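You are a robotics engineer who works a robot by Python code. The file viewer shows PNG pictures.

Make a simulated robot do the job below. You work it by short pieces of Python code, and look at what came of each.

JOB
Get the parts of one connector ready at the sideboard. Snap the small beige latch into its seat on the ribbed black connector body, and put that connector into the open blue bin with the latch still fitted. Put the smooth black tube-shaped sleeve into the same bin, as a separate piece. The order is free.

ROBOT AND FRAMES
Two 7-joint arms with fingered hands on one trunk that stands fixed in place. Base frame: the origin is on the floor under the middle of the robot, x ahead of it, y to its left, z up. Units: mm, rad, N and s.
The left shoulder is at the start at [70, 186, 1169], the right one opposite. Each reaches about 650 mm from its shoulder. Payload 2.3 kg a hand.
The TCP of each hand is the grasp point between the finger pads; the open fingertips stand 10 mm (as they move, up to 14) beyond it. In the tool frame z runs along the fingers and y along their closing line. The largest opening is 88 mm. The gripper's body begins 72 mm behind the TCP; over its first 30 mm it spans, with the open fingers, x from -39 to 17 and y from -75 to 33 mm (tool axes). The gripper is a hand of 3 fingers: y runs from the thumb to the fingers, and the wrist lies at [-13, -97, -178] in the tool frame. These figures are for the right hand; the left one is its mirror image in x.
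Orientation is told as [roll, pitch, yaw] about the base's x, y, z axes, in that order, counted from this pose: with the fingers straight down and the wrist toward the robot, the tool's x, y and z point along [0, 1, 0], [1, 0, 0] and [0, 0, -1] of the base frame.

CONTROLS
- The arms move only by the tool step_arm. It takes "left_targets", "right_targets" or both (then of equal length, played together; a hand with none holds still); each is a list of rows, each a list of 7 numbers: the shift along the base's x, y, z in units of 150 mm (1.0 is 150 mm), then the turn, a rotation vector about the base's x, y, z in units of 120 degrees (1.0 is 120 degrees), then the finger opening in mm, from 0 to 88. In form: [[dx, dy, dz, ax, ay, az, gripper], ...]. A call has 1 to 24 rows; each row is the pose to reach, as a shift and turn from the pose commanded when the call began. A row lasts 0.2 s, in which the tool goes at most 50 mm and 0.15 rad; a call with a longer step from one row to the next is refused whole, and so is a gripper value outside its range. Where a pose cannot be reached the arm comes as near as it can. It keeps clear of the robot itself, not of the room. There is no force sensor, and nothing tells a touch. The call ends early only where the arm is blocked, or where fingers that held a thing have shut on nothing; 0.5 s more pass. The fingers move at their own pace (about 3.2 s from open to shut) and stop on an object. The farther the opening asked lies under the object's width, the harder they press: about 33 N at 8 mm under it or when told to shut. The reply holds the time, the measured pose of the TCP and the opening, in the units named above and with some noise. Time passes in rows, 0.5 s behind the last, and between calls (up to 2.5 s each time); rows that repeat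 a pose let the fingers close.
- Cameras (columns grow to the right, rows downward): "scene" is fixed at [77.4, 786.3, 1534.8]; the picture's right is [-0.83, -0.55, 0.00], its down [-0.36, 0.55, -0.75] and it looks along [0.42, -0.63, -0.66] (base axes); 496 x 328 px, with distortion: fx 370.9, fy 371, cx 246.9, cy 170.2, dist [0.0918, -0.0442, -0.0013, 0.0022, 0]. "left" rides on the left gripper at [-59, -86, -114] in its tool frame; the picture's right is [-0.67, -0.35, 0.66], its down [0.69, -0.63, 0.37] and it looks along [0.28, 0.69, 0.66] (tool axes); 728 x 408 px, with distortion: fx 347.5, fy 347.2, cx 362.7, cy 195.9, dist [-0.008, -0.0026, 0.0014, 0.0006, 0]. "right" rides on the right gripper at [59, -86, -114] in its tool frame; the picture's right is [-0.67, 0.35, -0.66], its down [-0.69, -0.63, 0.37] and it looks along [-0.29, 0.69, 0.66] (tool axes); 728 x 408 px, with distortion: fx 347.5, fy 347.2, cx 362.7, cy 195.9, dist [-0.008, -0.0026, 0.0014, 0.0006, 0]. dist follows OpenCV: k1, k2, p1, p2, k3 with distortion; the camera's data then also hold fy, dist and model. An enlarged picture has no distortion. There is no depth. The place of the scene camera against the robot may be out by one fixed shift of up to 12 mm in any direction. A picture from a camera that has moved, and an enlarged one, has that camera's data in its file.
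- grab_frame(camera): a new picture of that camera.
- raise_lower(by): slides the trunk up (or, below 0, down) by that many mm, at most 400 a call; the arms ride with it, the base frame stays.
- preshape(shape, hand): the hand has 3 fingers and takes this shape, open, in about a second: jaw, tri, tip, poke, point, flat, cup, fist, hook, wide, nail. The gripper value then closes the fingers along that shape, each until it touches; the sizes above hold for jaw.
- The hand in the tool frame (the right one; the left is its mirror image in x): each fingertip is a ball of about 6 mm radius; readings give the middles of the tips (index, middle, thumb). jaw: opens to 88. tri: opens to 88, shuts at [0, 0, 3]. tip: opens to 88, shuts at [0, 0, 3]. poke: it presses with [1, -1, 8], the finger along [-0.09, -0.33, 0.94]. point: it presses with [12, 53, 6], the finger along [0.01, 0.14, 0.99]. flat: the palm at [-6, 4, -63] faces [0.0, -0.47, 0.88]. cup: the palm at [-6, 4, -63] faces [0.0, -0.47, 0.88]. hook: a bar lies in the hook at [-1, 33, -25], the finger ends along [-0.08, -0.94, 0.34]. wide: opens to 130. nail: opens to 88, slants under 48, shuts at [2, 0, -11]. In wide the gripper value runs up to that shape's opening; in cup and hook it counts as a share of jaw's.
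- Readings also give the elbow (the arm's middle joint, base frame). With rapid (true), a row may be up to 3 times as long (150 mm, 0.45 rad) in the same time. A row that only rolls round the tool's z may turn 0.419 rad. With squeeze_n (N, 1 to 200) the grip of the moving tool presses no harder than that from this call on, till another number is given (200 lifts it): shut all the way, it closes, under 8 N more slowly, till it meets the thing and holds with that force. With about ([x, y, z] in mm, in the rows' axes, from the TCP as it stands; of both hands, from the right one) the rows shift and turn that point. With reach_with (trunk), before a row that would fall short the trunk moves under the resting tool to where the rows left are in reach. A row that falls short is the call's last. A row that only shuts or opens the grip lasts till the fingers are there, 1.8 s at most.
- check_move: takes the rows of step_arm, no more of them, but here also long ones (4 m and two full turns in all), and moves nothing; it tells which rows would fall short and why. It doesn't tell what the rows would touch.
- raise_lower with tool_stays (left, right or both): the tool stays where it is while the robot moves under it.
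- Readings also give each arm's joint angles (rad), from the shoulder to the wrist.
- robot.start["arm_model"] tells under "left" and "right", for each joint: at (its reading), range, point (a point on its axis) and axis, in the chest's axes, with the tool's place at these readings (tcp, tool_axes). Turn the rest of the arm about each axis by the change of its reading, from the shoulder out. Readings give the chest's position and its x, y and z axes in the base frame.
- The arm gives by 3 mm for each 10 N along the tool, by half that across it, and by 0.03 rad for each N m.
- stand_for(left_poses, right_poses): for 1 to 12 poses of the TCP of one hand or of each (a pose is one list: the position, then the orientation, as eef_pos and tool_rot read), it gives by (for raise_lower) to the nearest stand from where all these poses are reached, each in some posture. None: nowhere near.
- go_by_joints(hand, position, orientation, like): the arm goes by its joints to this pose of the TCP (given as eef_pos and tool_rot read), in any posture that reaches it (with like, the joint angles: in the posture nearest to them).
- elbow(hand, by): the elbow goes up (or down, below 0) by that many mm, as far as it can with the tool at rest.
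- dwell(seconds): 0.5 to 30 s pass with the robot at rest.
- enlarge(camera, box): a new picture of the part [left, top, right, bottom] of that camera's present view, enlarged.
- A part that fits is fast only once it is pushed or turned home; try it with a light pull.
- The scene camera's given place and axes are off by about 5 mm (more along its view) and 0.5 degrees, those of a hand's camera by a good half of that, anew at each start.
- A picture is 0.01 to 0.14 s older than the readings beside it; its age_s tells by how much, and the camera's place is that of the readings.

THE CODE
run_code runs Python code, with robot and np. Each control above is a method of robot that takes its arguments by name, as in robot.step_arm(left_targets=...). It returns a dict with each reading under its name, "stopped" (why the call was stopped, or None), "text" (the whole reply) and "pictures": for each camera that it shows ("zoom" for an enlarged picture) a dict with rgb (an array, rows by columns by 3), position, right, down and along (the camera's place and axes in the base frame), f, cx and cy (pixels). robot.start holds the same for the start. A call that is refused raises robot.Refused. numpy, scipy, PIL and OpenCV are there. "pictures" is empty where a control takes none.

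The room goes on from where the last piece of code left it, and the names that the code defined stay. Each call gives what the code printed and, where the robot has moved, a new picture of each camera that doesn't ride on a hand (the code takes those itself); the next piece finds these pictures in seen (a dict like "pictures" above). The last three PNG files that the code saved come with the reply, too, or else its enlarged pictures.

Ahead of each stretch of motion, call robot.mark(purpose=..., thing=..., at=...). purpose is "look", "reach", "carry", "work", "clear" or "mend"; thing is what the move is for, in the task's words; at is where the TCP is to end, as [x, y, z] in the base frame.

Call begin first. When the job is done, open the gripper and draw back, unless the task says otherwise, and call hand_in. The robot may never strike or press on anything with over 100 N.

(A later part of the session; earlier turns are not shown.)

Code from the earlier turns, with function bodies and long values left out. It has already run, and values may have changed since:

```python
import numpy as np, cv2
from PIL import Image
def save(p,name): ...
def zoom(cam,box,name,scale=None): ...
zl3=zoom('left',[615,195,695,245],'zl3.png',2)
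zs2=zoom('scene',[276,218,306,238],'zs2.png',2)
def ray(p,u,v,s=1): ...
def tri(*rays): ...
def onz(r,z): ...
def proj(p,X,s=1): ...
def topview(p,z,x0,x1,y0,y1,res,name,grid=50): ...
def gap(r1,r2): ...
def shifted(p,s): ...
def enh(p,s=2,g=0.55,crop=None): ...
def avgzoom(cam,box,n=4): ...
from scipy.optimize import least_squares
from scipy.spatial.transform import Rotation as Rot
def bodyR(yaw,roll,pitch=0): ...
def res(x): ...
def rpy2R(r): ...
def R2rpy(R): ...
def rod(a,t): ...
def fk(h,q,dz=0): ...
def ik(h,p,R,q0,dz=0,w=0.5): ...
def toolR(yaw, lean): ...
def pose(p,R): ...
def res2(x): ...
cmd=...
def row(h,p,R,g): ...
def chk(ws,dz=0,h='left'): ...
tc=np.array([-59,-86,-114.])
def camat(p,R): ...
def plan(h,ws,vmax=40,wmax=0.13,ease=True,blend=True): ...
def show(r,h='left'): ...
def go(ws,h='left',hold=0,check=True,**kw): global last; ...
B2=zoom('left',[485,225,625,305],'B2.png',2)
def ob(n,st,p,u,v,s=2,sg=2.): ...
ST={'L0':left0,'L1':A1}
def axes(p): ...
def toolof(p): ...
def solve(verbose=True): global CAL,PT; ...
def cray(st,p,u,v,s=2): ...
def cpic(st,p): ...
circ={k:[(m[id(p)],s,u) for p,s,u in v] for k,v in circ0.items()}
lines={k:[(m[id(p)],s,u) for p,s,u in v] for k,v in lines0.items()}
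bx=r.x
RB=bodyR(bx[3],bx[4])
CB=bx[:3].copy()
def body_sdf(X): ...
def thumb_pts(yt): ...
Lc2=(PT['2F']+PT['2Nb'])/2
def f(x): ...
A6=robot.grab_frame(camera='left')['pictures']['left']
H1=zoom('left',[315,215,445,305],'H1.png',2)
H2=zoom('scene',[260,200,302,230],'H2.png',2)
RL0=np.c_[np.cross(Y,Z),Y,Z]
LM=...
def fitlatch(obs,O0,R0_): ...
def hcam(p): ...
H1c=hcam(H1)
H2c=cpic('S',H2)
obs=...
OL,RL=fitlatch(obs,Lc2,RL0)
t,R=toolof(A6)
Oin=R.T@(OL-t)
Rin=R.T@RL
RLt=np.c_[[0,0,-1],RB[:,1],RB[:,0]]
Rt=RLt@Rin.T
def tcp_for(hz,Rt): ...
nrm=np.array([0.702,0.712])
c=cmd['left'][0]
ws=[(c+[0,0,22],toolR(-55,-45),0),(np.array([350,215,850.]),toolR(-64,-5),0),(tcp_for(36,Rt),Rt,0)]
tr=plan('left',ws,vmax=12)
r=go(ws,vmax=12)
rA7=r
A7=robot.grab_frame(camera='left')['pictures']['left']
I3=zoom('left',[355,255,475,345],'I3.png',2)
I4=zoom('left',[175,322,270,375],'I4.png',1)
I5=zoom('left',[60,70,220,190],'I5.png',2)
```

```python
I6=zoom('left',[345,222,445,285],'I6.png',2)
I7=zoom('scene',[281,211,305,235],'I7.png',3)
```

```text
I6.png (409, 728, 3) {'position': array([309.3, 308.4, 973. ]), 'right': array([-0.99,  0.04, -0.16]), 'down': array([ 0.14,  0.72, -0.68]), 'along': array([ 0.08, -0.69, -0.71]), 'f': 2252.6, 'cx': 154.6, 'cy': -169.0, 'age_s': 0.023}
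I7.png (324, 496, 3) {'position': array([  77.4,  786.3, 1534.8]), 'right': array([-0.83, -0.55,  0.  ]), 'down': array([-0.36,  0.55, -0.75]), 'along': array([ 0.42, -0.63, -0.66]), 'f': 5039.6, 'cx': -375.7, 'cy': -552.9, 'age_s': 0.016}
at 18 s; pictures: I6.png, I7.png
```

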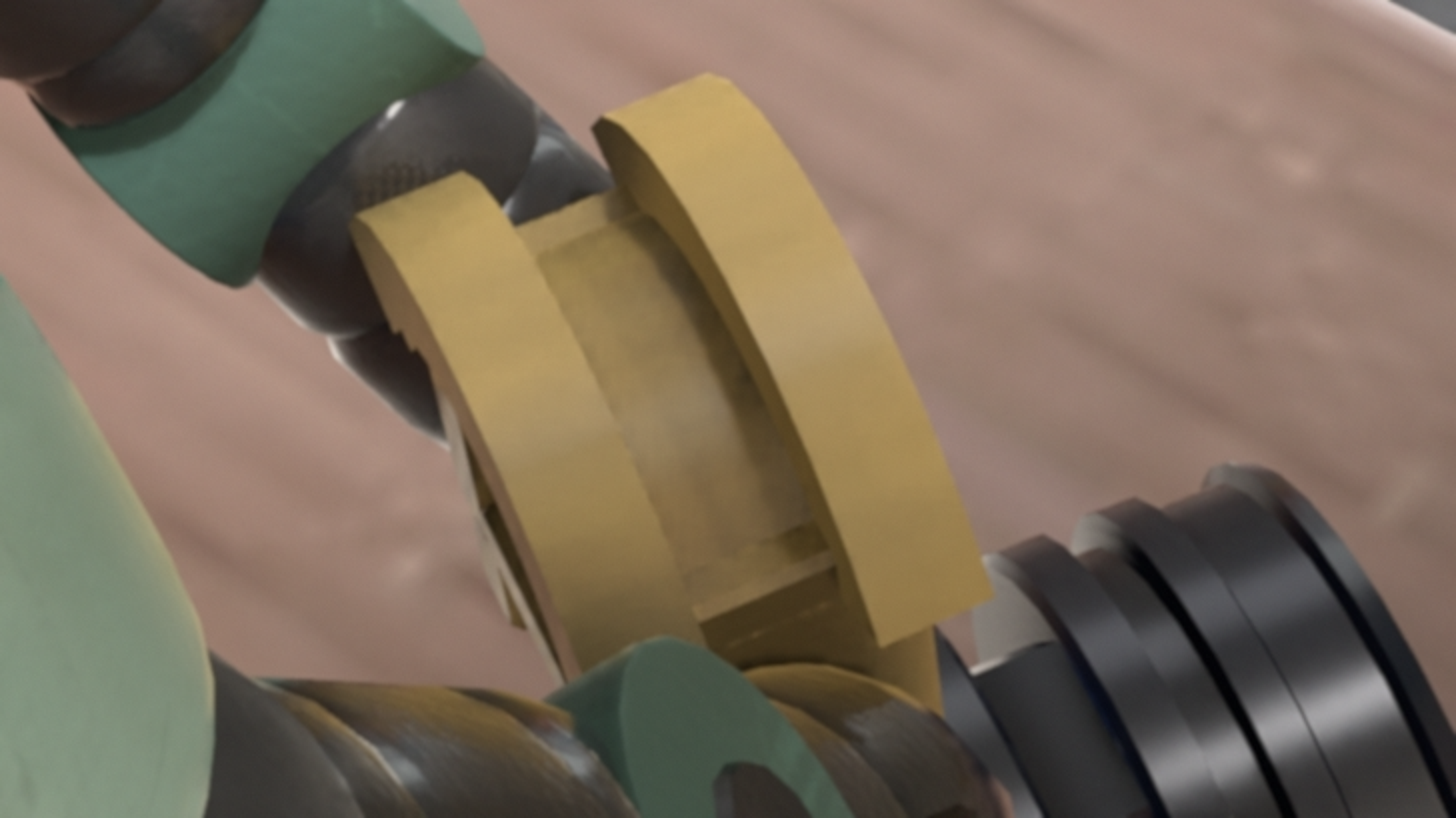

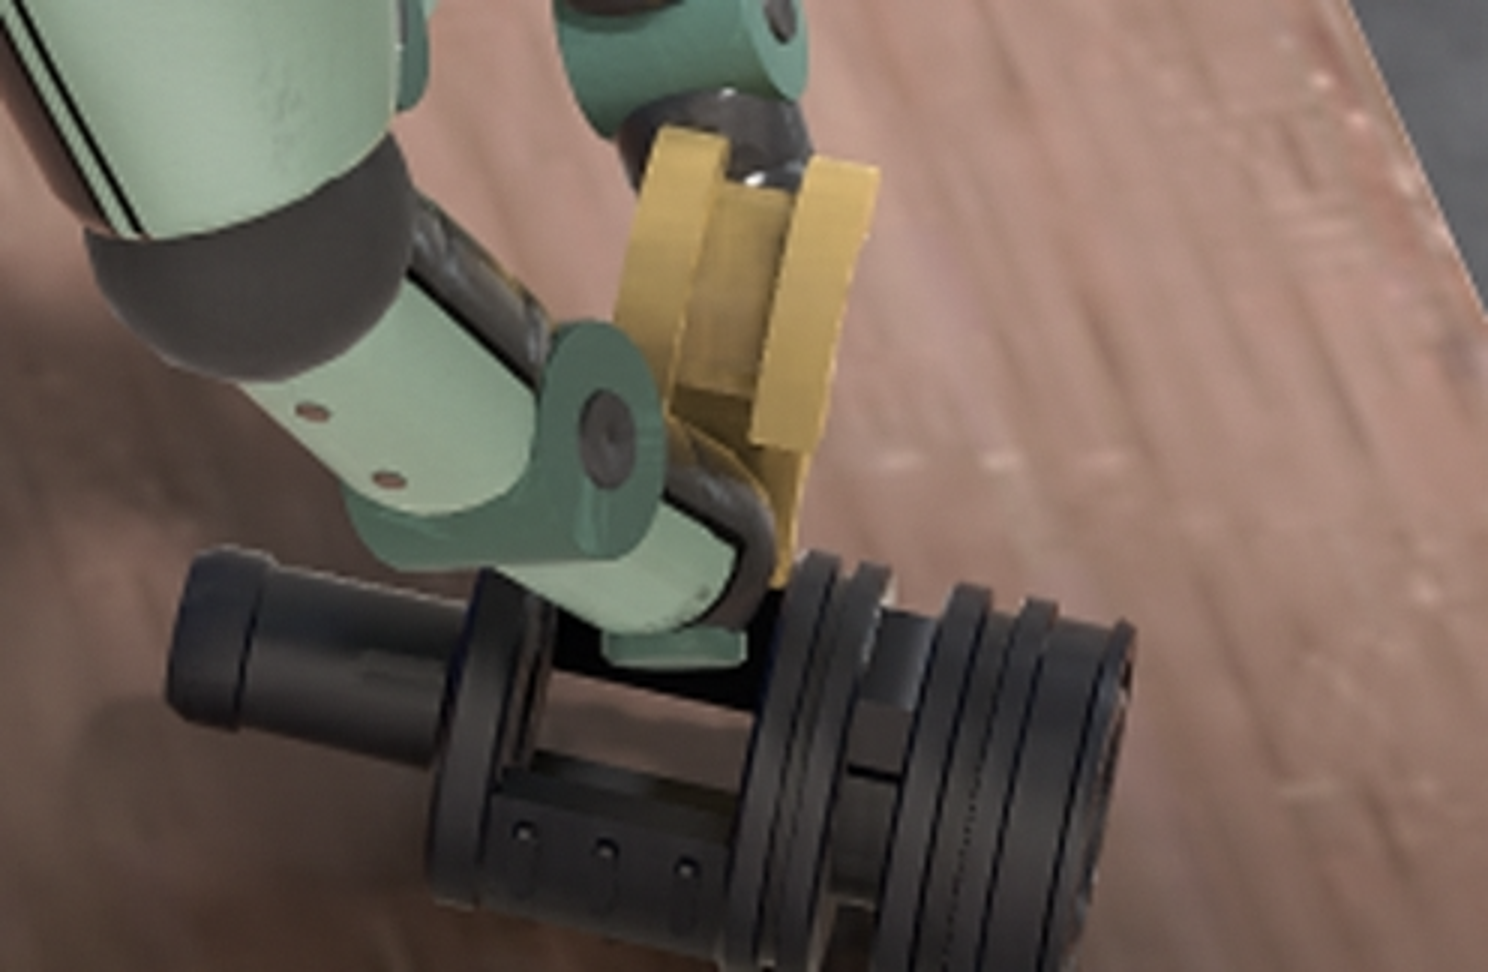

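```python
ST['L7']=A7
ob('wno','L7',I3,491,629,2,3);ob('spot','L7',I4,363,199,1,3);ob('rib4 top','L7',I5,846,313,2,3);ob('rib3 top','L7',I5,443,573,2,3)
for n,a,b,c,d,e in [('br1',(542,645),(457,490),(390,435),(562,666),(523,832)),('br3',(722,572),(627,562),(514,461),(765,656),(686,867))]:
    ob(n,'L7',I3,*a,2,3);ob(n,'L0',zl3,*b,2,3);ob(n,'S',zs2,*c,2,3);ob(n,'L1',B2,*d,2,3);ob(n,'S',I7,*e,3,4)
solve(False)
def refit_body():
    global circ,lines,bx,RB,CB
    mm={zl3['f']:cpic('L0',zl3),zs2['f']:cpic('S',zs2),B2['f']:cpic('L1',B2)}
    circ={k:[(mm[p['f']],s,u) for p,s,u in v] for k,v in circ.items()}; lines={k:[(mm[p['f']],s,u) for p,s,u in v] for k,v in lines.items()}
    r=least_squares(res,bx); bx=r.x; print(bx,np.degrees(bx[3:5]),np.std(r.fun)); RB=bodyR(bx[3],bx[4]); CB=bx[:3].copy()
refit_body(); print([RB.T@(PT[n]-CB) for n in ['wno','br1','br3']])
obs=[(n,cray('L7',I6,*uv,2),w) for n,uv,w in [('tipF',(351,228),2),('tipF3',(591,129),2),('tipN3',(881,648),2),('tipNb',(993,596),2),('inF',(483,512),1),((16.55,-4.75,5.4),(511,624),1)]]+[(n,cray('S',I7,*uv,3),w) for n,uv,w in [('tipN3',(751,440),1),('tipNb',(815,449),1),((-4.55,-7.7,6.49),(662,127),.7),((-4.55,-7.7,-6.49),(880,166),.7)]]
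OL,RL=fitlatch(obs,CB+[0,0,36],RLt)
RLt=np.c_[-RB[:,2],RB[:,1],RB[:,0]]
print('O',RB.T@(OL-CB),'rot',np.degrees(Rot.from_matrix(RB.T@RL@RLt.T@RB).as_rotvec()))
t,R=CAL['tools']['L7']; print('in tool',R.T@(OL-t),'tips in latch',[RL.T@(t+R@np.array(rA7['left_fingertips'][i])-OL) for i in (0,2)])
arc=[(0,-11.66),(-2.47,-10.05),(-4.6,-7.72),(-6.2,-4.7),(-6.97,0),(-6.2,4.7),(-4.6,7.72),(-2.47,10.05),(0,11.66)]
def latch_lines():
    L=[]
    for z in (6.49,2.6,-2.6,-6.49): L.append([(2.05,-7.6,z)]+[(a,y,z) for a,y in arc]+[(2.05,7.6,z)])
    for z in (5.5,-5.5):
        L.append([(1.7,-8.45,z),(11.9,-8.45,z),(11.9,8.45,z),(1.7,8.45,z)]); L.append([(0,-5.6,z),(10,-5.6,z),(10,5.6,z),(0,5.6,z)])
        for s in (1,-1): L.append([(11.9,s*7.6,z),(16.55,s*7.6,z),(16.55,s*4.7,z),(11.9,s*4.7,z)])
    return [np.array(l,float) for l in L]
def body_lines():
    a=np.linspace(0,2*np.pi,60); L=[np.c_[np.full(60,s),bx[7]*np.cos(a),bx[7]*np.sin(a)] for s in (bx[5],-bx[5],bx[5]+bx[6])]
    for y in (bx[8],-bx[8],bx[9],-bx[9]): L.append(np.array([[bx[5],y,5.1],[-bx[5],y,5.1]]))
    return L
def overlay(p,name,lat=None,bod=None,s=2):
    im=np.ascontiguousarray(enh(p,s,0.7))
    for X,LL,col in [(lat,latch_lines(),(255,0,0)),(bod,body_lines(),(0,255,0))]:
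        if X is None: continue
        for l in LL: cv2.polylines(im,[np.round(proj(p,X[0]+l@X[1].T,s)*8).astype(np.int32)],False,col,1,cv2.LINE_AA,3)
    Image.fromarray(im).save(name)
overlay(cpic('L7',I6),'a.png',(OL,RL),(CB,RB));overlay(cpic('S',I7),'b.png',(OL,RL),(CB,RB),3);overlay(cpic('L7',I3),'c.png',(OL,RL),(CB,RB))
```

```text
handeye [ 1.77  0.88 -4.99] [-5.57  1.27  6.07] sd [0.47 0.46 0.53] scene [-3.03  3.61  3.54] [ 2.25 -2.92 -3.42] cost 68.53005488208169
L0 [ 0.19 -0.15 -0.05] [-0.59 -0.32  0.32]
L1 [-0.38  0.11 -0.2 ] [ 0.45  0.61 -0.5 ]
L2 [-0.19  0.75 -0.17] [ 0.11 -0.09 -0.4 ]
L3 [ 0.21 -0.12 -0.84] [-0.46  0.15  0.28]
L5 [ 0.22 -0.03  0.49] [0.15 0.12 0.04]
L7 [-0.08 -0.55  0.74] [-0.63 -0.95  0.19]
[] tips [1.93 0.62 1.8  1.79]
[320.3  225.35 814.39   0.3    0.     7.47   3.26  12.79   9.27  11.59
   5.07   5.2   -6.44  -5.97 -10.86] [16.92  0.17] 0.10711420623445306
[array([ 7.04, 11.51,  5.07]), array([ 4.95, 12.27,  3.08]), array([-5.14, 12.4 ,  3.29])]
res [0.26 0.12 0.27 0.07 0.06 0.39 0.24 0.41 0.16 0.4 ]
O [-2.65 -2.14 39.01] rot [ 1.22 -0.17  1.27]
in tool [-6.32 -0.8  -5.23] tips in latch [array([  9.99, -12.54,   0.82]), array([10.76, 12.45,  0.07])]
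at 18 s; pictures: a.png, b.png, c.png
```

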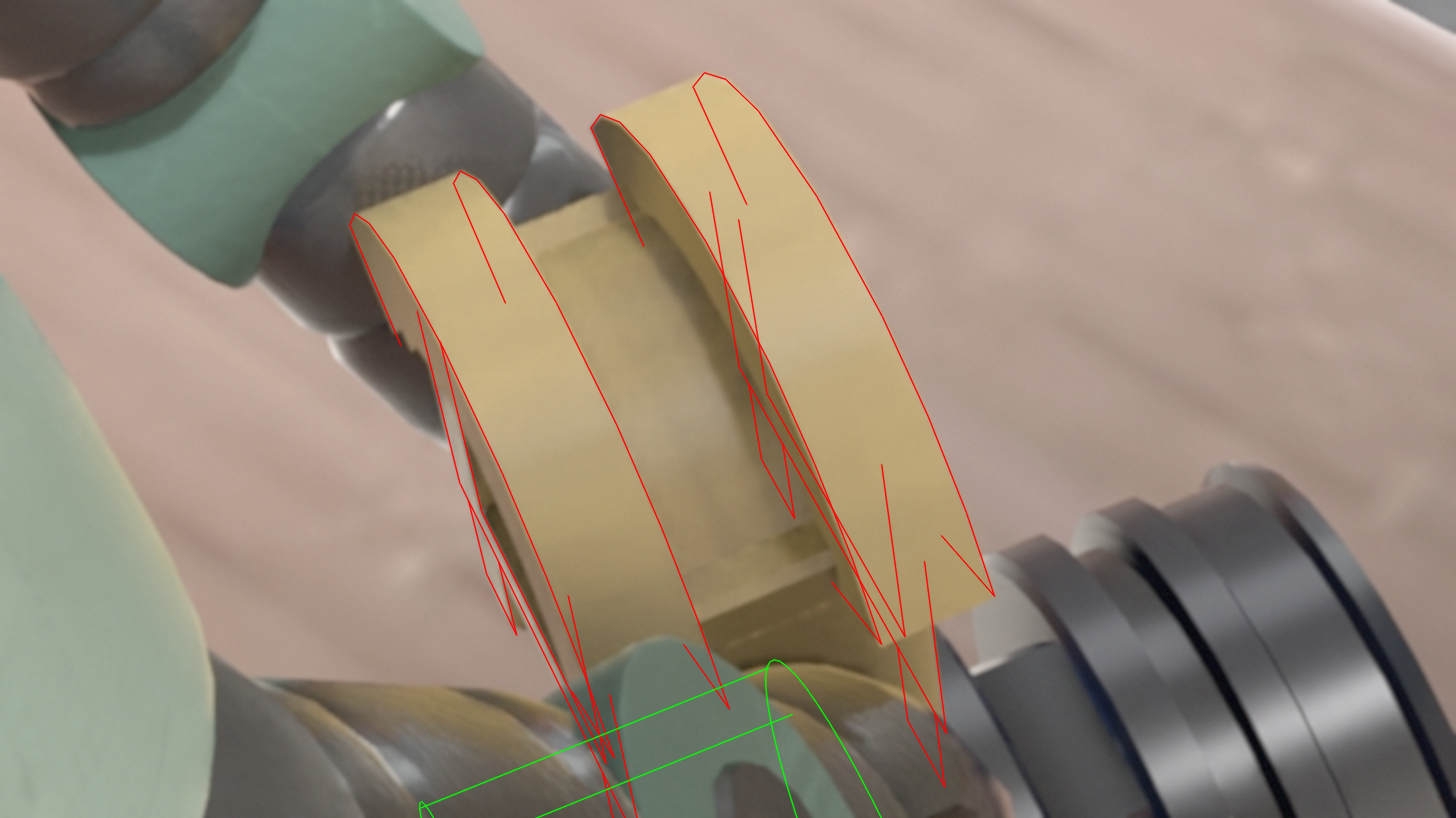

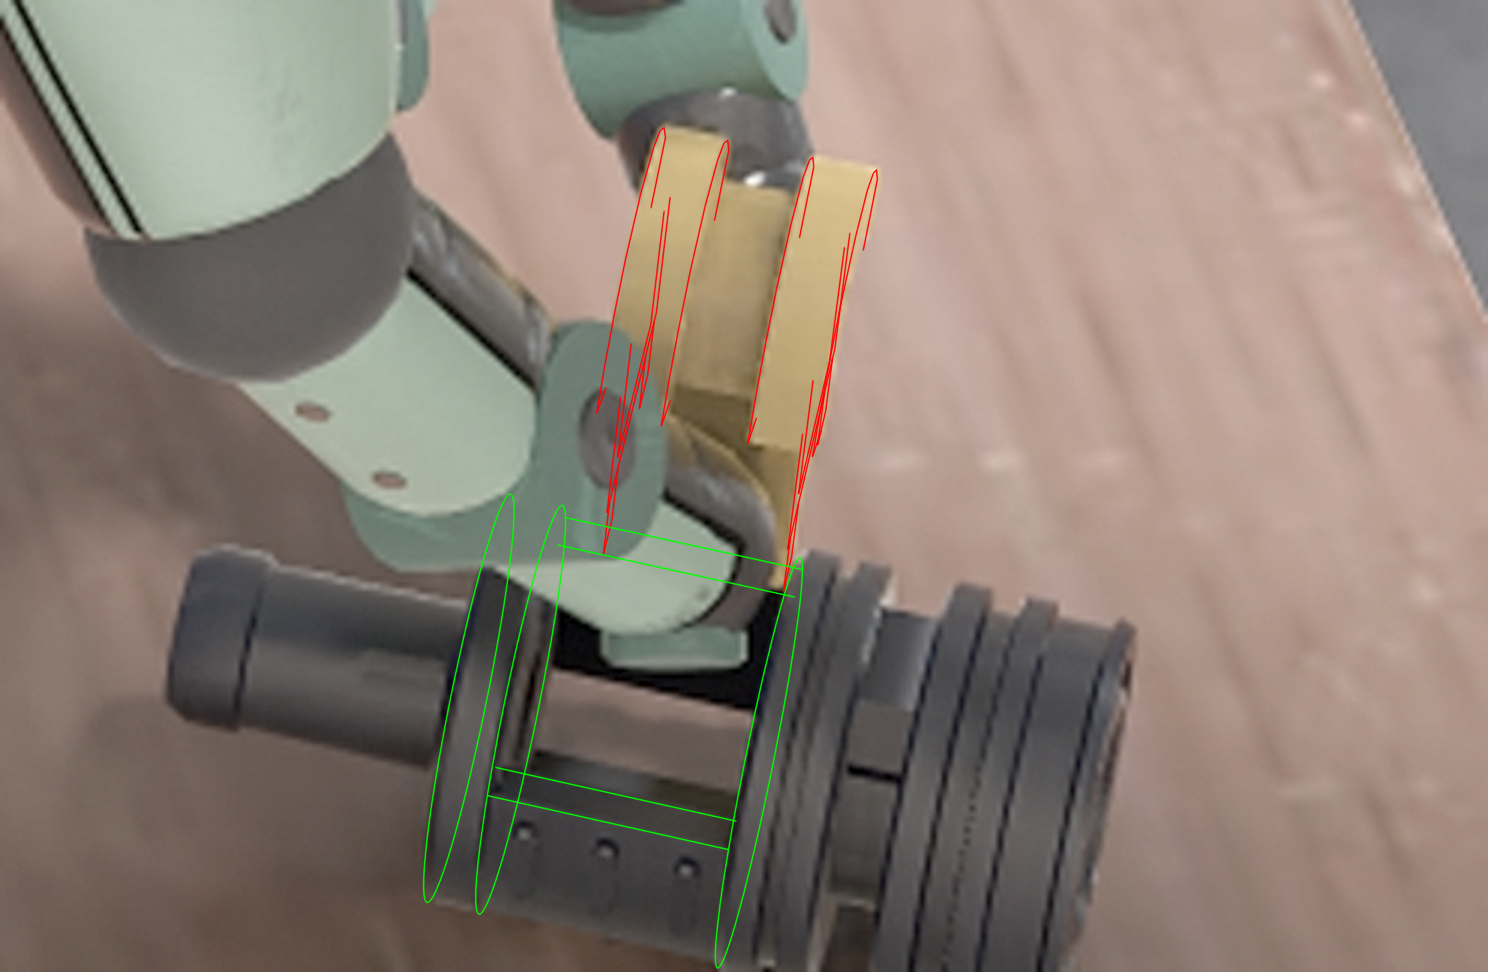

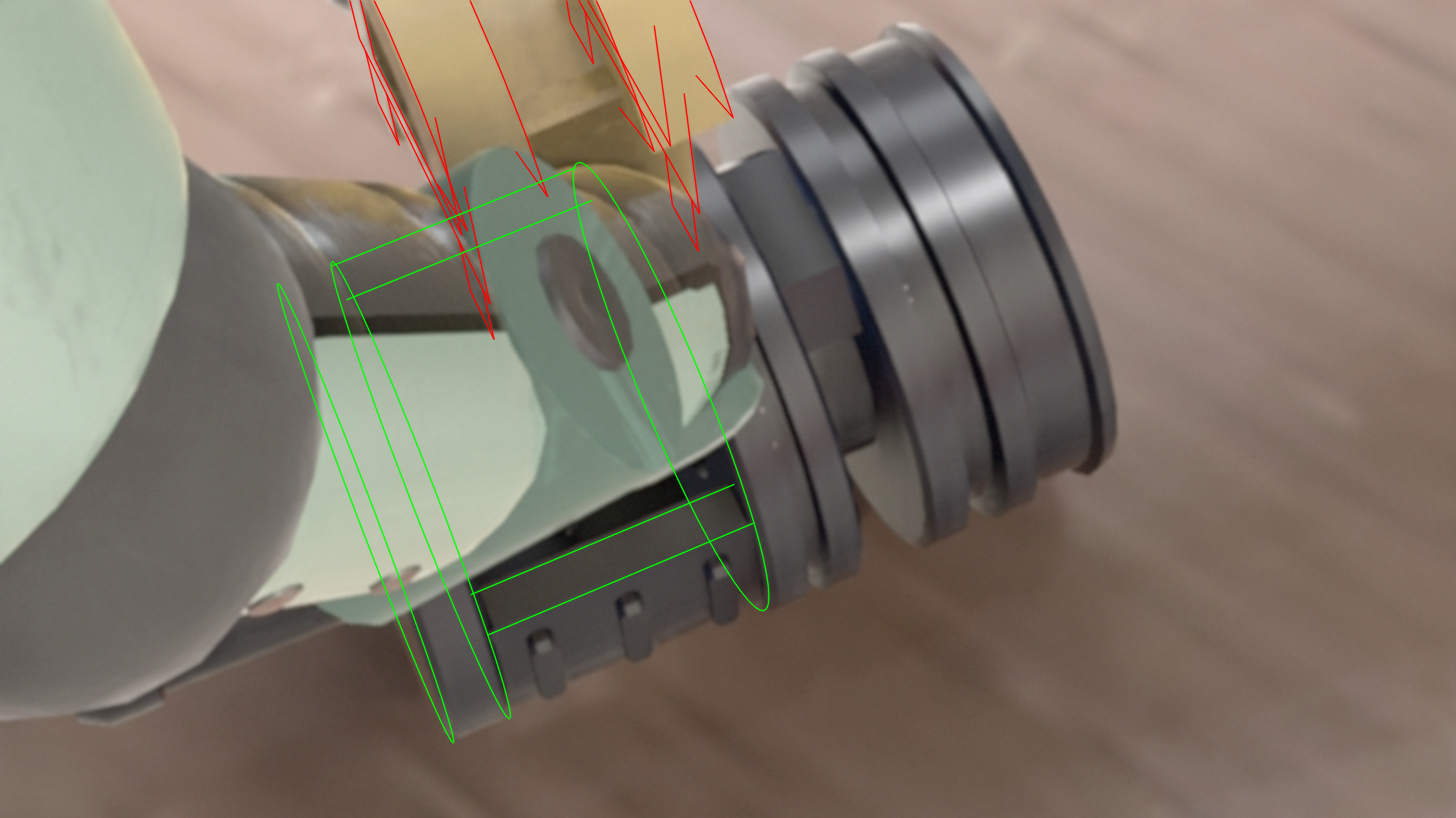

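```python
c=cmd['left'][0]; Rt2=Rot.from_rotvec(RB@np.radians([-1.0,0,-1.2])).as_matrix()@Rt
r=go([(c+RB@[2.5,1.75,-5],Rt2,0),(c+RB@[2.5,1.75,-14.5],Rt2,0)],vmax=5); rA8=r
A8=robot.grab_frame(camera='left')['pictures']['left']; print(RB.T@(toolof(A8)[0]-toolof(A7)[0]))
J1=zoom('left',[345,222,465,330],'J1.png',2)
J2=zoom('scene',[281,214,305,238],'J2.png',3)
J3=zoom('left',[165,300,260,355],'J3.png',1)
t,R=CAL['tools']['L7']; Oin=R.T@(OL-t); Rin=R.T@RL
t,R=toolof(A8); 
overlay(hcam(J1),'J1.png',(t+R@Oin,R@Rin),(CB,RB)); overlay(cpic('S',J2),'J2.png',(t+R@Oin,R@Rin),(CB,RB),3)
```

```text
5 rows; cmd [323.7  228.07 830.55] [-0.602, -0.009, -1.269]
stopped: None | pos [324.3, 226.7, 829.7] rot [-0.601, -0.01, -1.271] gap 12.9 
 tips [[0.1, 11.6, 2.7], [7.9, -3.2, -46.9], [-0.2, -13.4, 3.4]] 
 q [1.445, 0.209, -0.525, 0.925, -1.984, 1.552, 1.063] elbow [287.0, 242.2, 1118.7] chest [7.0, 2.0, 1168.6]
[  4.01   1.66 -13.25]
J1.png (409, 728, 3) {'position': array([313.3, 314. , 957.9]), 'right': array([-0.98,  0.06, -0.16]), 'down': array([ 0.16,  0.7 , -0.7 ]), 'along': array([ 0.08, -0.71, -0.7 ]), 'f': 1313.8, 'cx': 204.0, 'cy': -98.6, 'age_s': 0.043}
J2.png (324, 496, 3) {'position': array([  77.4,  786.3, 1534.8]), 'right': array([-0.83, -0.55,  0.  ]), 'down': array([-0.36,  0.55, -0.75]), 'along': array([ 0.42, -0.63, -0.66]), 'f': 5022.4, 'cx': -373.5, 'cy': -590.9, 'age_s': 0.036}
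J3.png (409, 728, 3) {'position': array([313.3, 314. , 957.9]), 'right': array([-0.98,  0.06, -0.16]), 'down': array([ 0.16,  0.7 , -0.7 ]), 'along': array([ 0.08, -0.71, -0.7 ]), 'f': 2559.2, 'cx': 1474.1, 'cy': -767.5, 'age_s': 0.043}
at 19 s; pictures: scene, J3.png, J1.png, J2.png
```

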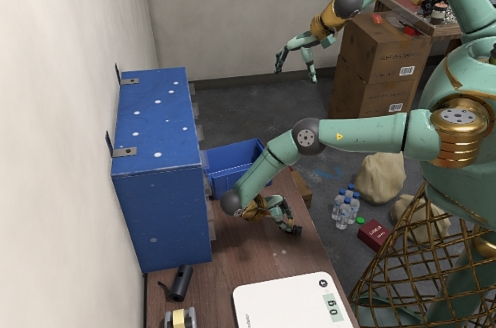

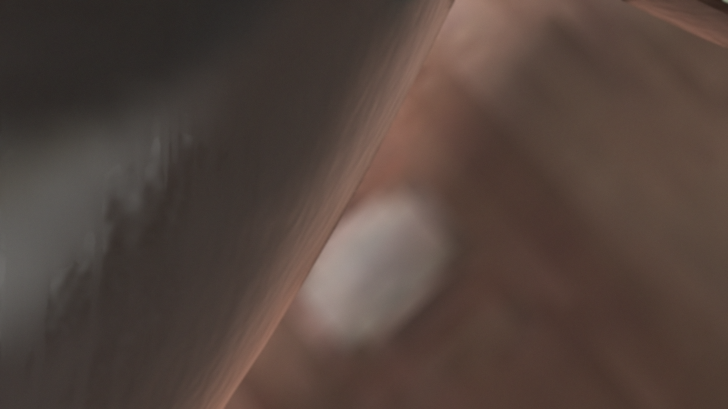

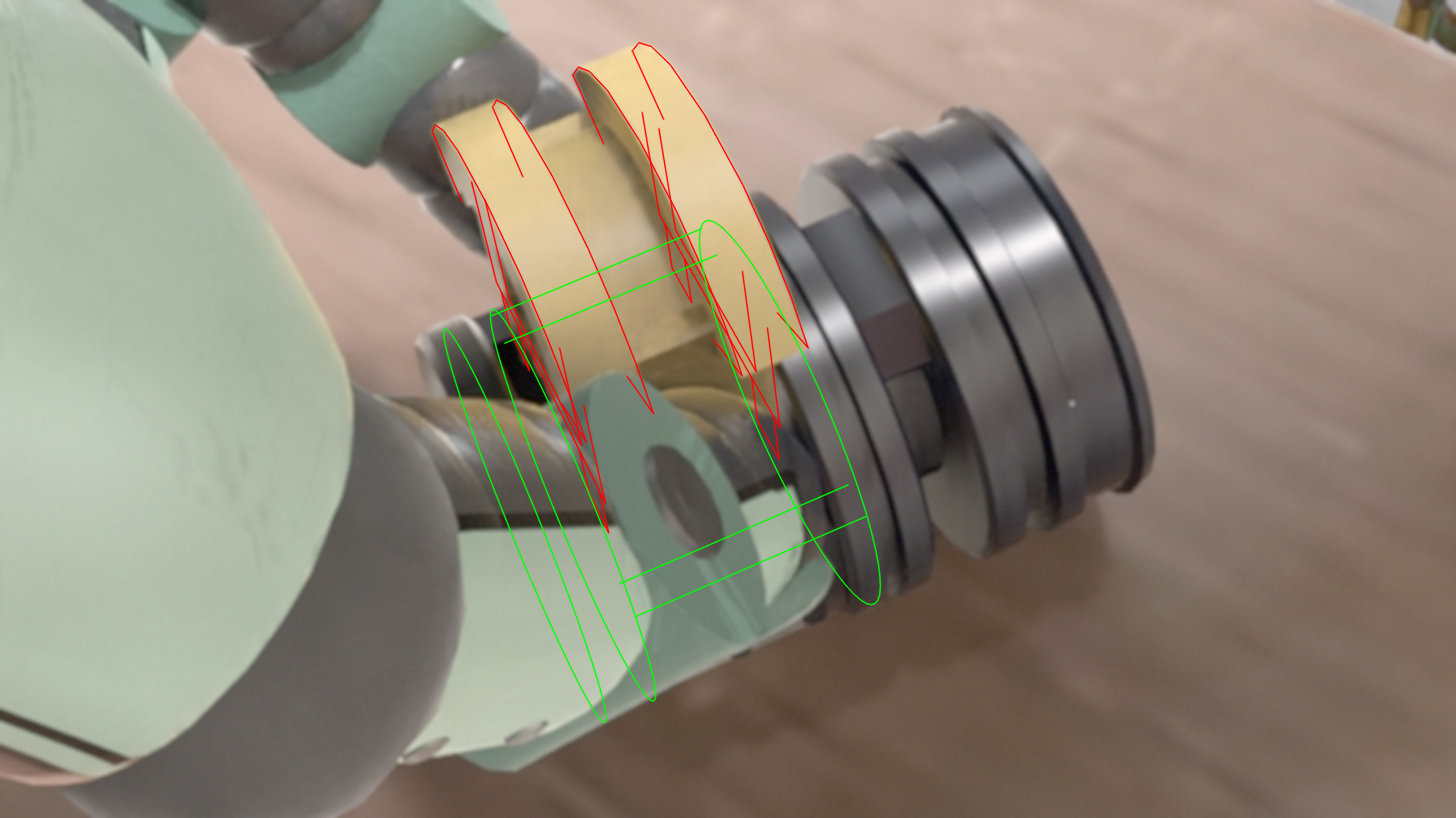

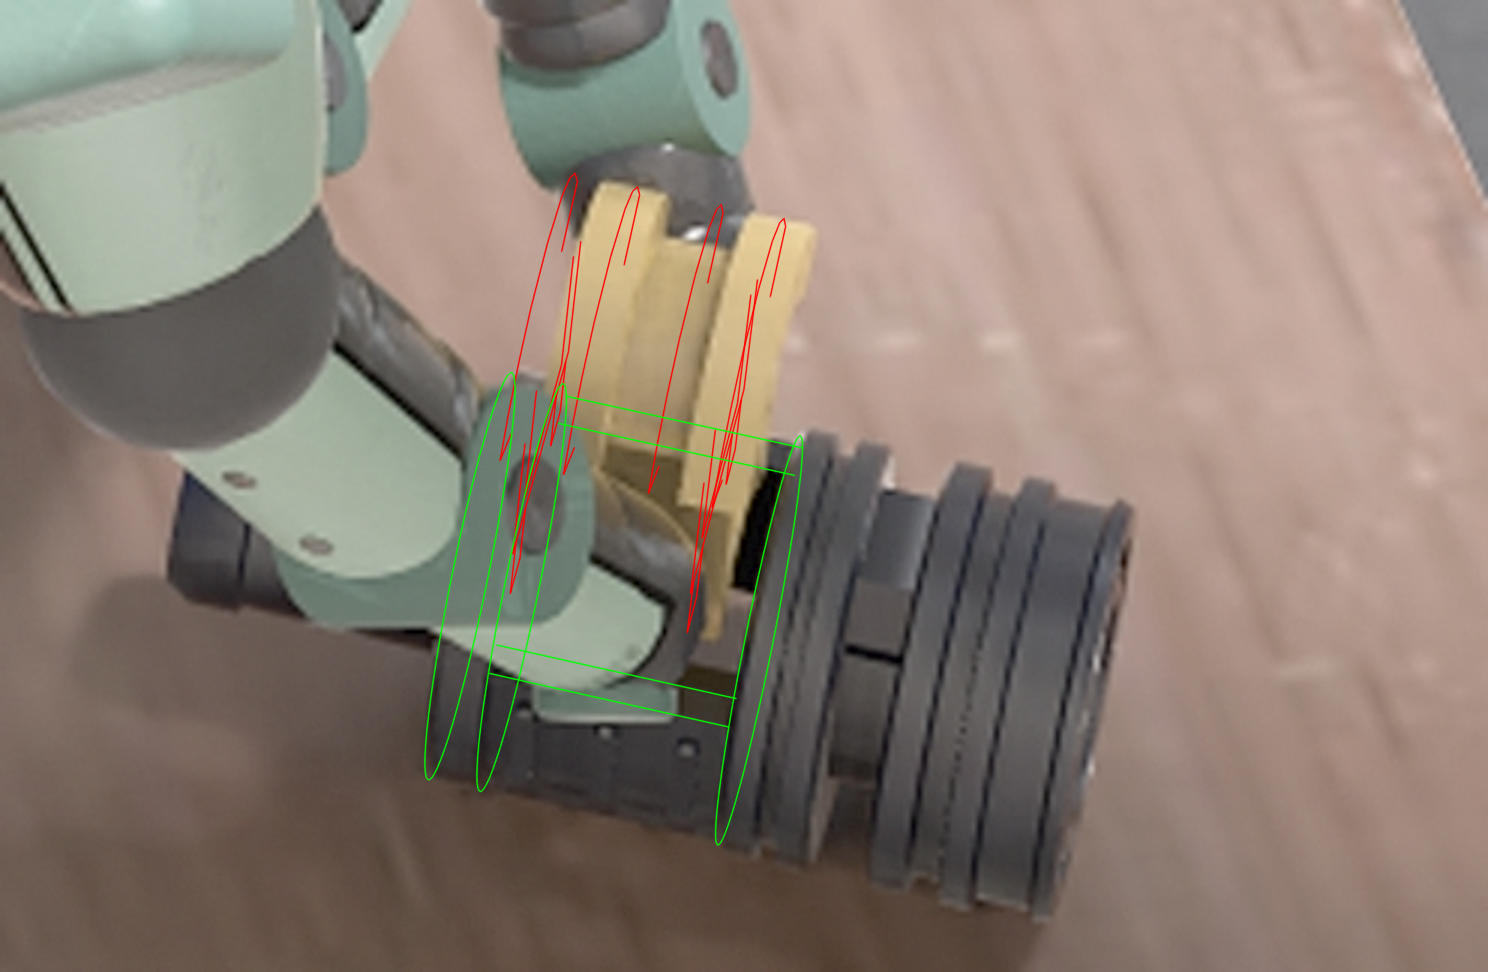

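```python
J4=zoom('left',[55,65,215,185],'J4.png',2)
J5=zoom('left',[355,243,475,333],'J5.png',2); Image.fromarray(enh(J5)).save('J5.png')
```

```text
J4.png (409, 728, 3) {'position': array([313.3, 314. , 957.9]), 'right': array([-0.98,  0.06, -0.16]), 'down': array([ 0.16,  0.7 , -0.7 ]), 'along': array([ 0.08, -0.71, -0.7 ]), 'f': 1163.9, 'cx': 1133.8, 'cy': 445.6, 'age_s': 0.043}
J5.png (409, 728, 3) {'position': array([313.3, 314. , 957.9]), 'right': array([-0.98,  0.06, -0.16]), 'down': array([ 0.16,  0.7 , -0.7 ]), 'along': array([ 0.08, -0.71, -0.7 ]), 'f': 1576.0, 'cx': 126.7, 'cy': -213.7, 'age_s': 0.043}
at 19 s; pictures: J4.png, J5.png
```

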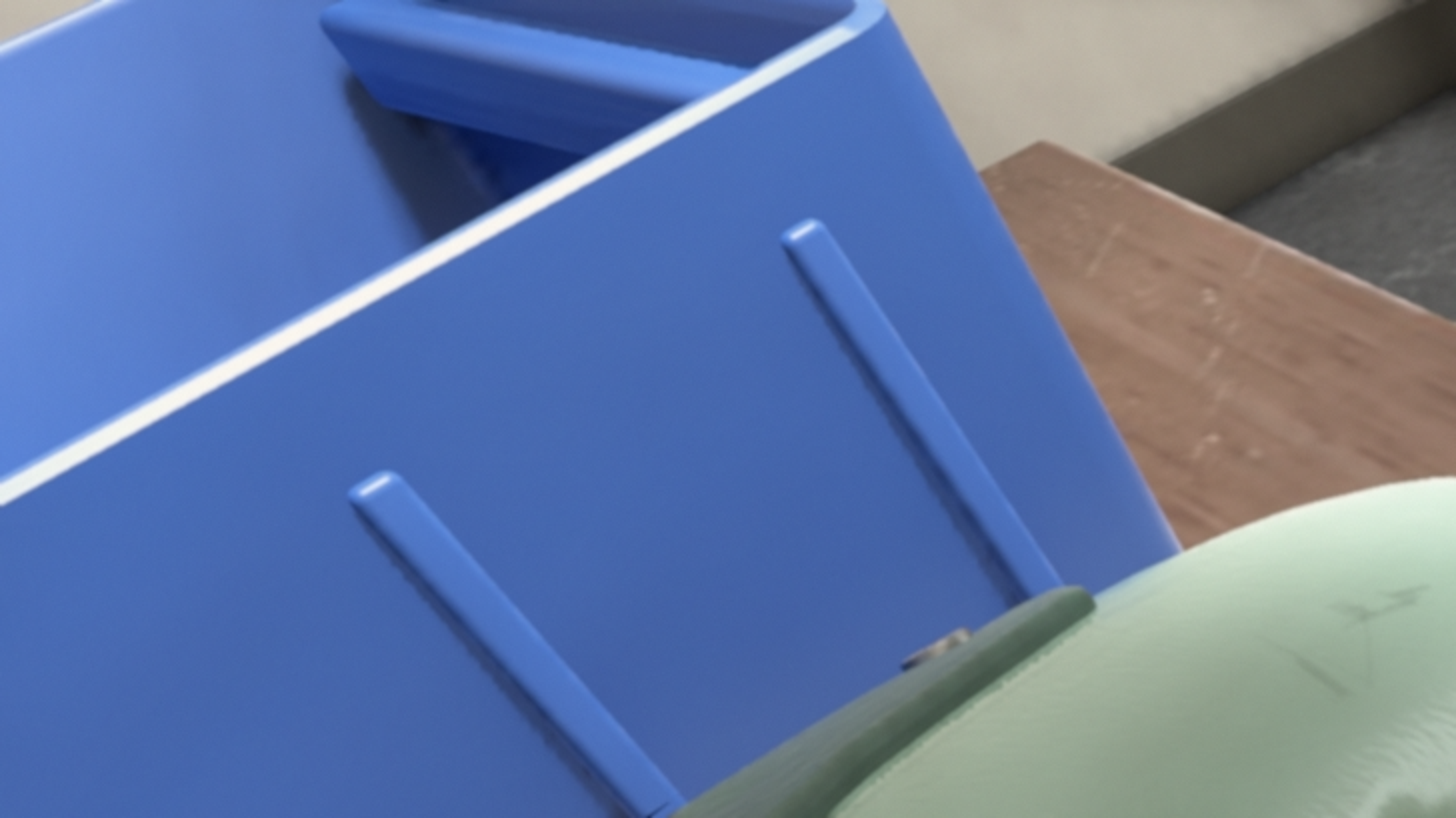

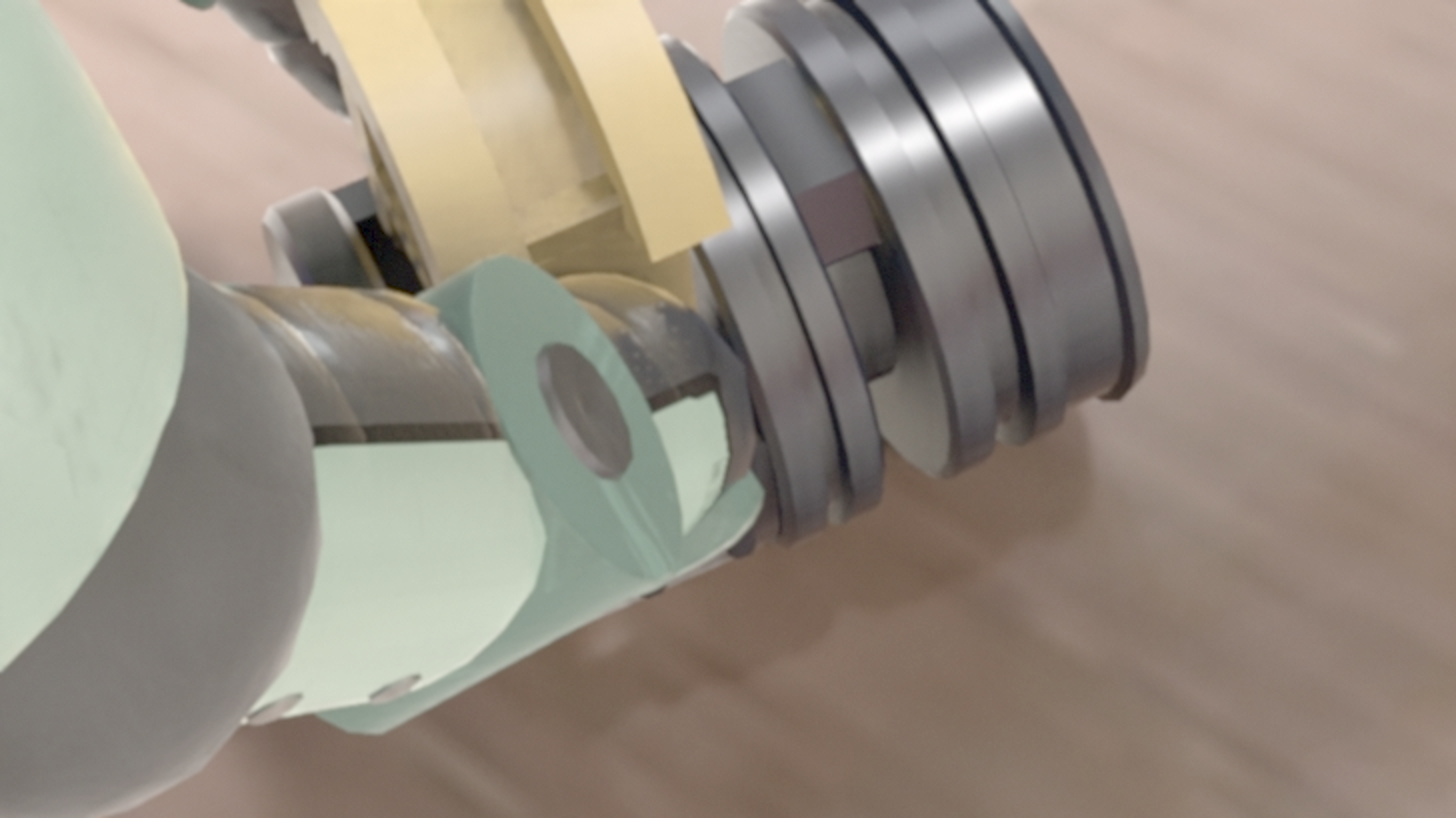

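```python
t8,R8=toolof(A8); t7,R7=CAL['tools']['L7']
def onray(r,X): return r[0]+r[1]*((X-r[0])@r[1])
K=[(onray(cray('L7',I4,363,199,1),PT['spot']),ray(hcam(J3),376,267,1),.15),(onray(cray('L7',I5,846,313),PT['rib4 top']),ray(hcam(J4),802,233,2),.15),(onray(cray('L7',I5,443,573),PT['rib3 top']),ray(hcam(J4),374,486,2),.15),
(onz(cray('L7',I5,1059,131),801.6),ray(hcam(J4),1041,141,2),.4),(onray(cray('L7',I3,862,331),CB+RB@[-17,7,3]),ray(hcam(J5),879,243,2),.2),(PT['wfi'],ray(hcam(J5),353,224,2),.4)]
SS=[(RL.T@(onray(cray('S',I7,*a,3),OL+RL@np.array(LM[n]))-OL),cray('S',J2,*b,3)) for n,a,b in [('tipN3',(751,440),(679,502)),('tipNb',(815,449),(745,511))]]
def f(x):
    M=Rot.from_rotvec(x[3:]).as_matrix(); t=t8+x[:3]; out=[x[:3]/1.2,x[3:]/.003,(t-t7-RB@[2.5,1.75,-14.5])/1.]
    for X,(o,d),s in K: out.append(np.cross(X-(t+M@(o-t8)),M@d)/s)
    for X,(o,d) in SS: out.append(np.cross(t+M@R8@(Oin+Rin@X)-o,d)/.2)
    return np.concatenate(out)
rr=least_squares(f,np.zeros(6),x_scale='jac'); print(rr.x,rr.fun,np.sqrt(np.diag(np.linalg.inv(rr.jac.T@rr.jac))))
M=Rot.from_rotvec(rr.x[3:]).as_matrix()@R8; t=t8+rr.x[:3]
for a in (0,12,16.5): print(RB.T@(t+M@(Oin+Rin@[a,0,0])-CB))
print([RB.T@(t+M@np.array(rA8['left_fingertips'][i])-CB) for i in (0,2)])
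```

```text
[-1.71 -0.39 -0.32  0.    0.   -0.  ] [-1.43 -0.32 -0.26  0.16  0.39 -0.87 -0.17  0.51  0.19 -0.34  0.16 -0.3
  0.21  0.23 -0.21 -0.16 -0.11 -0.09 -0.07 -0.41  0.94  0.17  0.11 -0.09
  0.31  0.6  -0.38  0.28  0.17 -0.04 -0.37  0.61 -0.61] [0.11 0.17 0.23 0.   0.   0.  ]
[-0.14  0.35 24.68]
[-0.11  0.37 12.68]
[-0.1   0.37  8.18]
[array([  0.71, -12.17,  14.68]), array([-0.06, 12.81, 13.94])]
at 19 s; pictures: none, as the robot has not moved
```

```python
c=cmd['left'][0]+RB@[0,-0.3,-3.1]
tr=[(c,Rt2,0),(c,Rt2,0),(c,Rt2,19),(c,Rt2,28)]
r=robot.step_arm(left_targets=[row('left',*t_) for t_ in tr]); cmd['left']=[c,Rt2,28]; show(r); print(r['text'] if r['stopped'] else ''); rA9=r
A9=robot.grab_frame(camera='left')['pictures']['left']
K1=zoom('left',[345,222,465,330],'K1.png',2)
K2=zoom('scene',[281,214,305,238],'K2.png',3)
```

```text
stopped: None | pos [323.7, 225.9, 828.2] rot [-0.601, -0.01, -1.269] gap 28.6 
 tips [[-0.5, 18.8, 3.5], [6.3, -2.6, -40.9], [-0.2, -19.6, 3.2]] 
 q [1.433, 0.211, -0.522, 0.909, -1.981, 1.55, 1.068] elbow [286.2, 245.1, 1120.2] chest [7.0, 2.0, 1168.6]

K1.png (409, 728, 3) {'position': array([312.4, 313.8, 955.7]), 'right': array([-0.99,  0.06, -0.16]), 'down': array([ 0.16,  0.7 , -0.7 ]), 'along': array([ 0.07, -0.71, -0.7 ]), 'f': 1313.8, 'cx': 204.0, 'cy': -98.6, 'age_s': 0.03}
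K2.png (324, 496, 3) {'position': array([  77.4,  786.3, 1534.8]), 'right': array([-0.83, -0.55,  0.  ]), 'down': array([-0.36,  0.55, -0.75]), 'along': array([ 0.42, -0.63, -0.66]), 'f': 5022.4, 'cx': -373.5, 'cy': -590.9, 'age_s': 0.023}
at 21 s; pictures: scene, K1.png, K2.png
```

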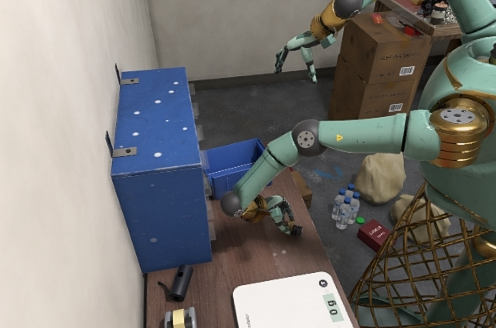

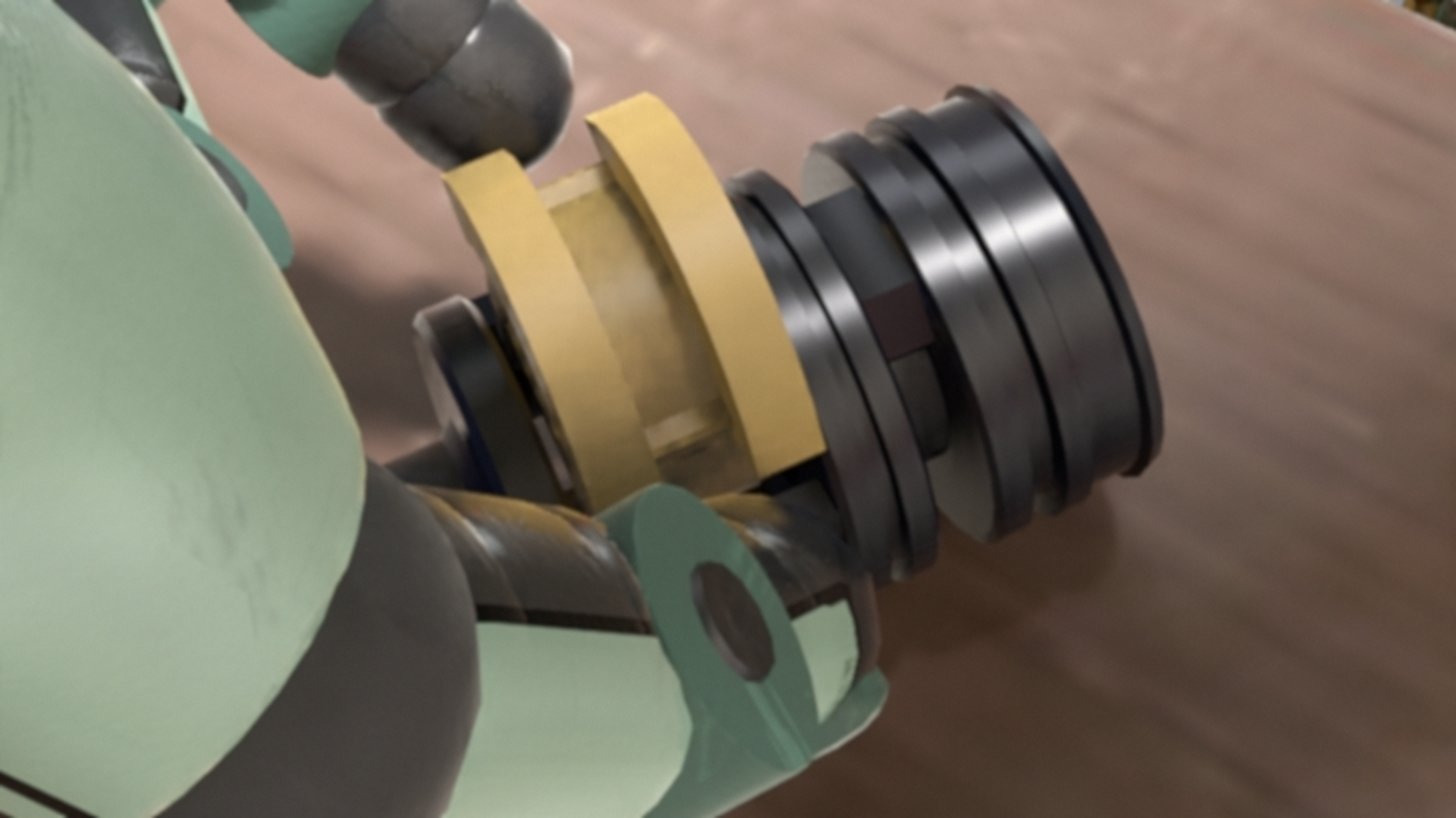

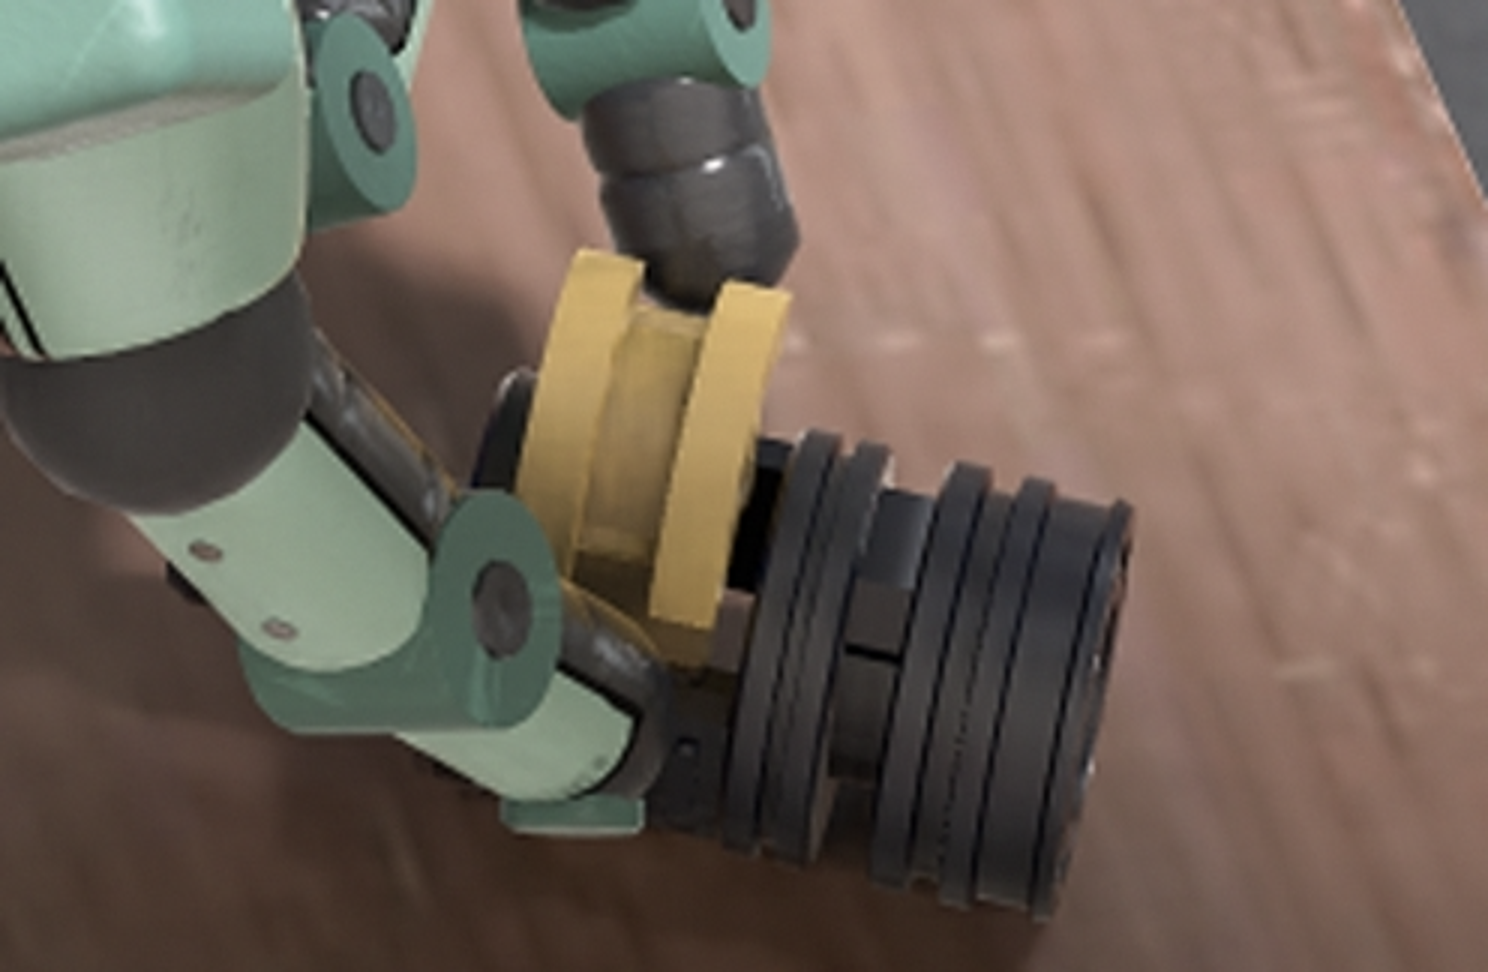

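```python
HEX=onray(cray('L7',I3,862,331),CB+RB@[-17,7,3])
def local_cam(p,t,R):
    tt,RR=toolof(p); q=hcam(p); M=R@RR.T; q['position']=t+M@(q['position']-tt)
    for k in ['right','down','along']: q[k]=M@q[k]
    return q
t8c,R8c=t.copy(),M.copy()
t9=t8c+RB@[0,-0.3,-2.8]
K1c=local_cam(K1,t9,R8c); r_=ray(K1c,935,341,2); d=HEX-onray(r_,HEX); print(d); t9=t9+d; K1c=local_cam(K1,t9,R8c)
obs=[(n,ray(K1c,*uv,2),2) for n,uv in [('tipF',(441,178)),('tipF3',(584,120)),('tipN3',(760,479)),('tipNb',(826,449))]]+[(n,cray('S',K2,*uv,3),1) for n,uv in [('tipN3',(650,617)),('tipNb',(714,629)),('tipF',(578,250)),('tipFb',(792,293)),('tipF3',(724,281))]]
OL,RL=fitlatch(obs,CB+[0,0,16],RLt)
def rep(OL,RL):
    print('O',RB.T@(OL-CB),'rot',np.degrees(Rot.from_matrix(RB.T@RL@RLt.T@RB).as_rotvec()))
    for n,X in {'frameN+':(11.9,8.45,5.5),'frameN-':(11.9,8.45,-5.5),'frameF+':(11.9,-8.45,5.5),'frameF-':(11.9,-8.45,-5.5),'pegN':(16.5,7.6,0),'pegF':(16.5,-7.6,0),'tipN':(0,11.66,0),'tipF':(0,-11.66,0),'crown':(-6.97,0,0)}.items(): print(' ',n,RB.T@(OL+RL@np.array(X)-CB))
rep(OL,RL)
print([RB.T@(t9+R8c@np.array(rA9['left_fingertips'][i])-CB) for i in (0,2)])
overlay(K1c,'a.png',(OL,RL),(CB,RB)); overlay(cpic('S',K2),'b.png',(OL,RL),(CB,RB),3)
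```

```text
[ 0.27 -0.13  0.06]
res [0.06 0.27 0.29 0.12 0.35 0.42 0.21 0.38 0.14]
O [ 0.7   2.73 18.81] rot [-14.86   0.98   0.19]
  frameN+ [5.95 7.85 5.05]
  frameN- [-5.05  7.83  5.24]
  frameF+ [ 6.05 -8.49  9.38]
  frameF- [-4.95 -8.5   9.57]
  pegN [0.38 5.84 0.91]
  pegF [ 0.47 -8.85  4.81]
  tipN [ 0.63 14.   15.82]
  tipF [ 0.76 -8.54 21.8 ]
  crown [ 0.81  4.51 25.55]
[array([  0.02, -19.88,  11.71]), array([ 0.25, 18.51, 11.27])]
at 21 s; pictures: a.png, b.png
```

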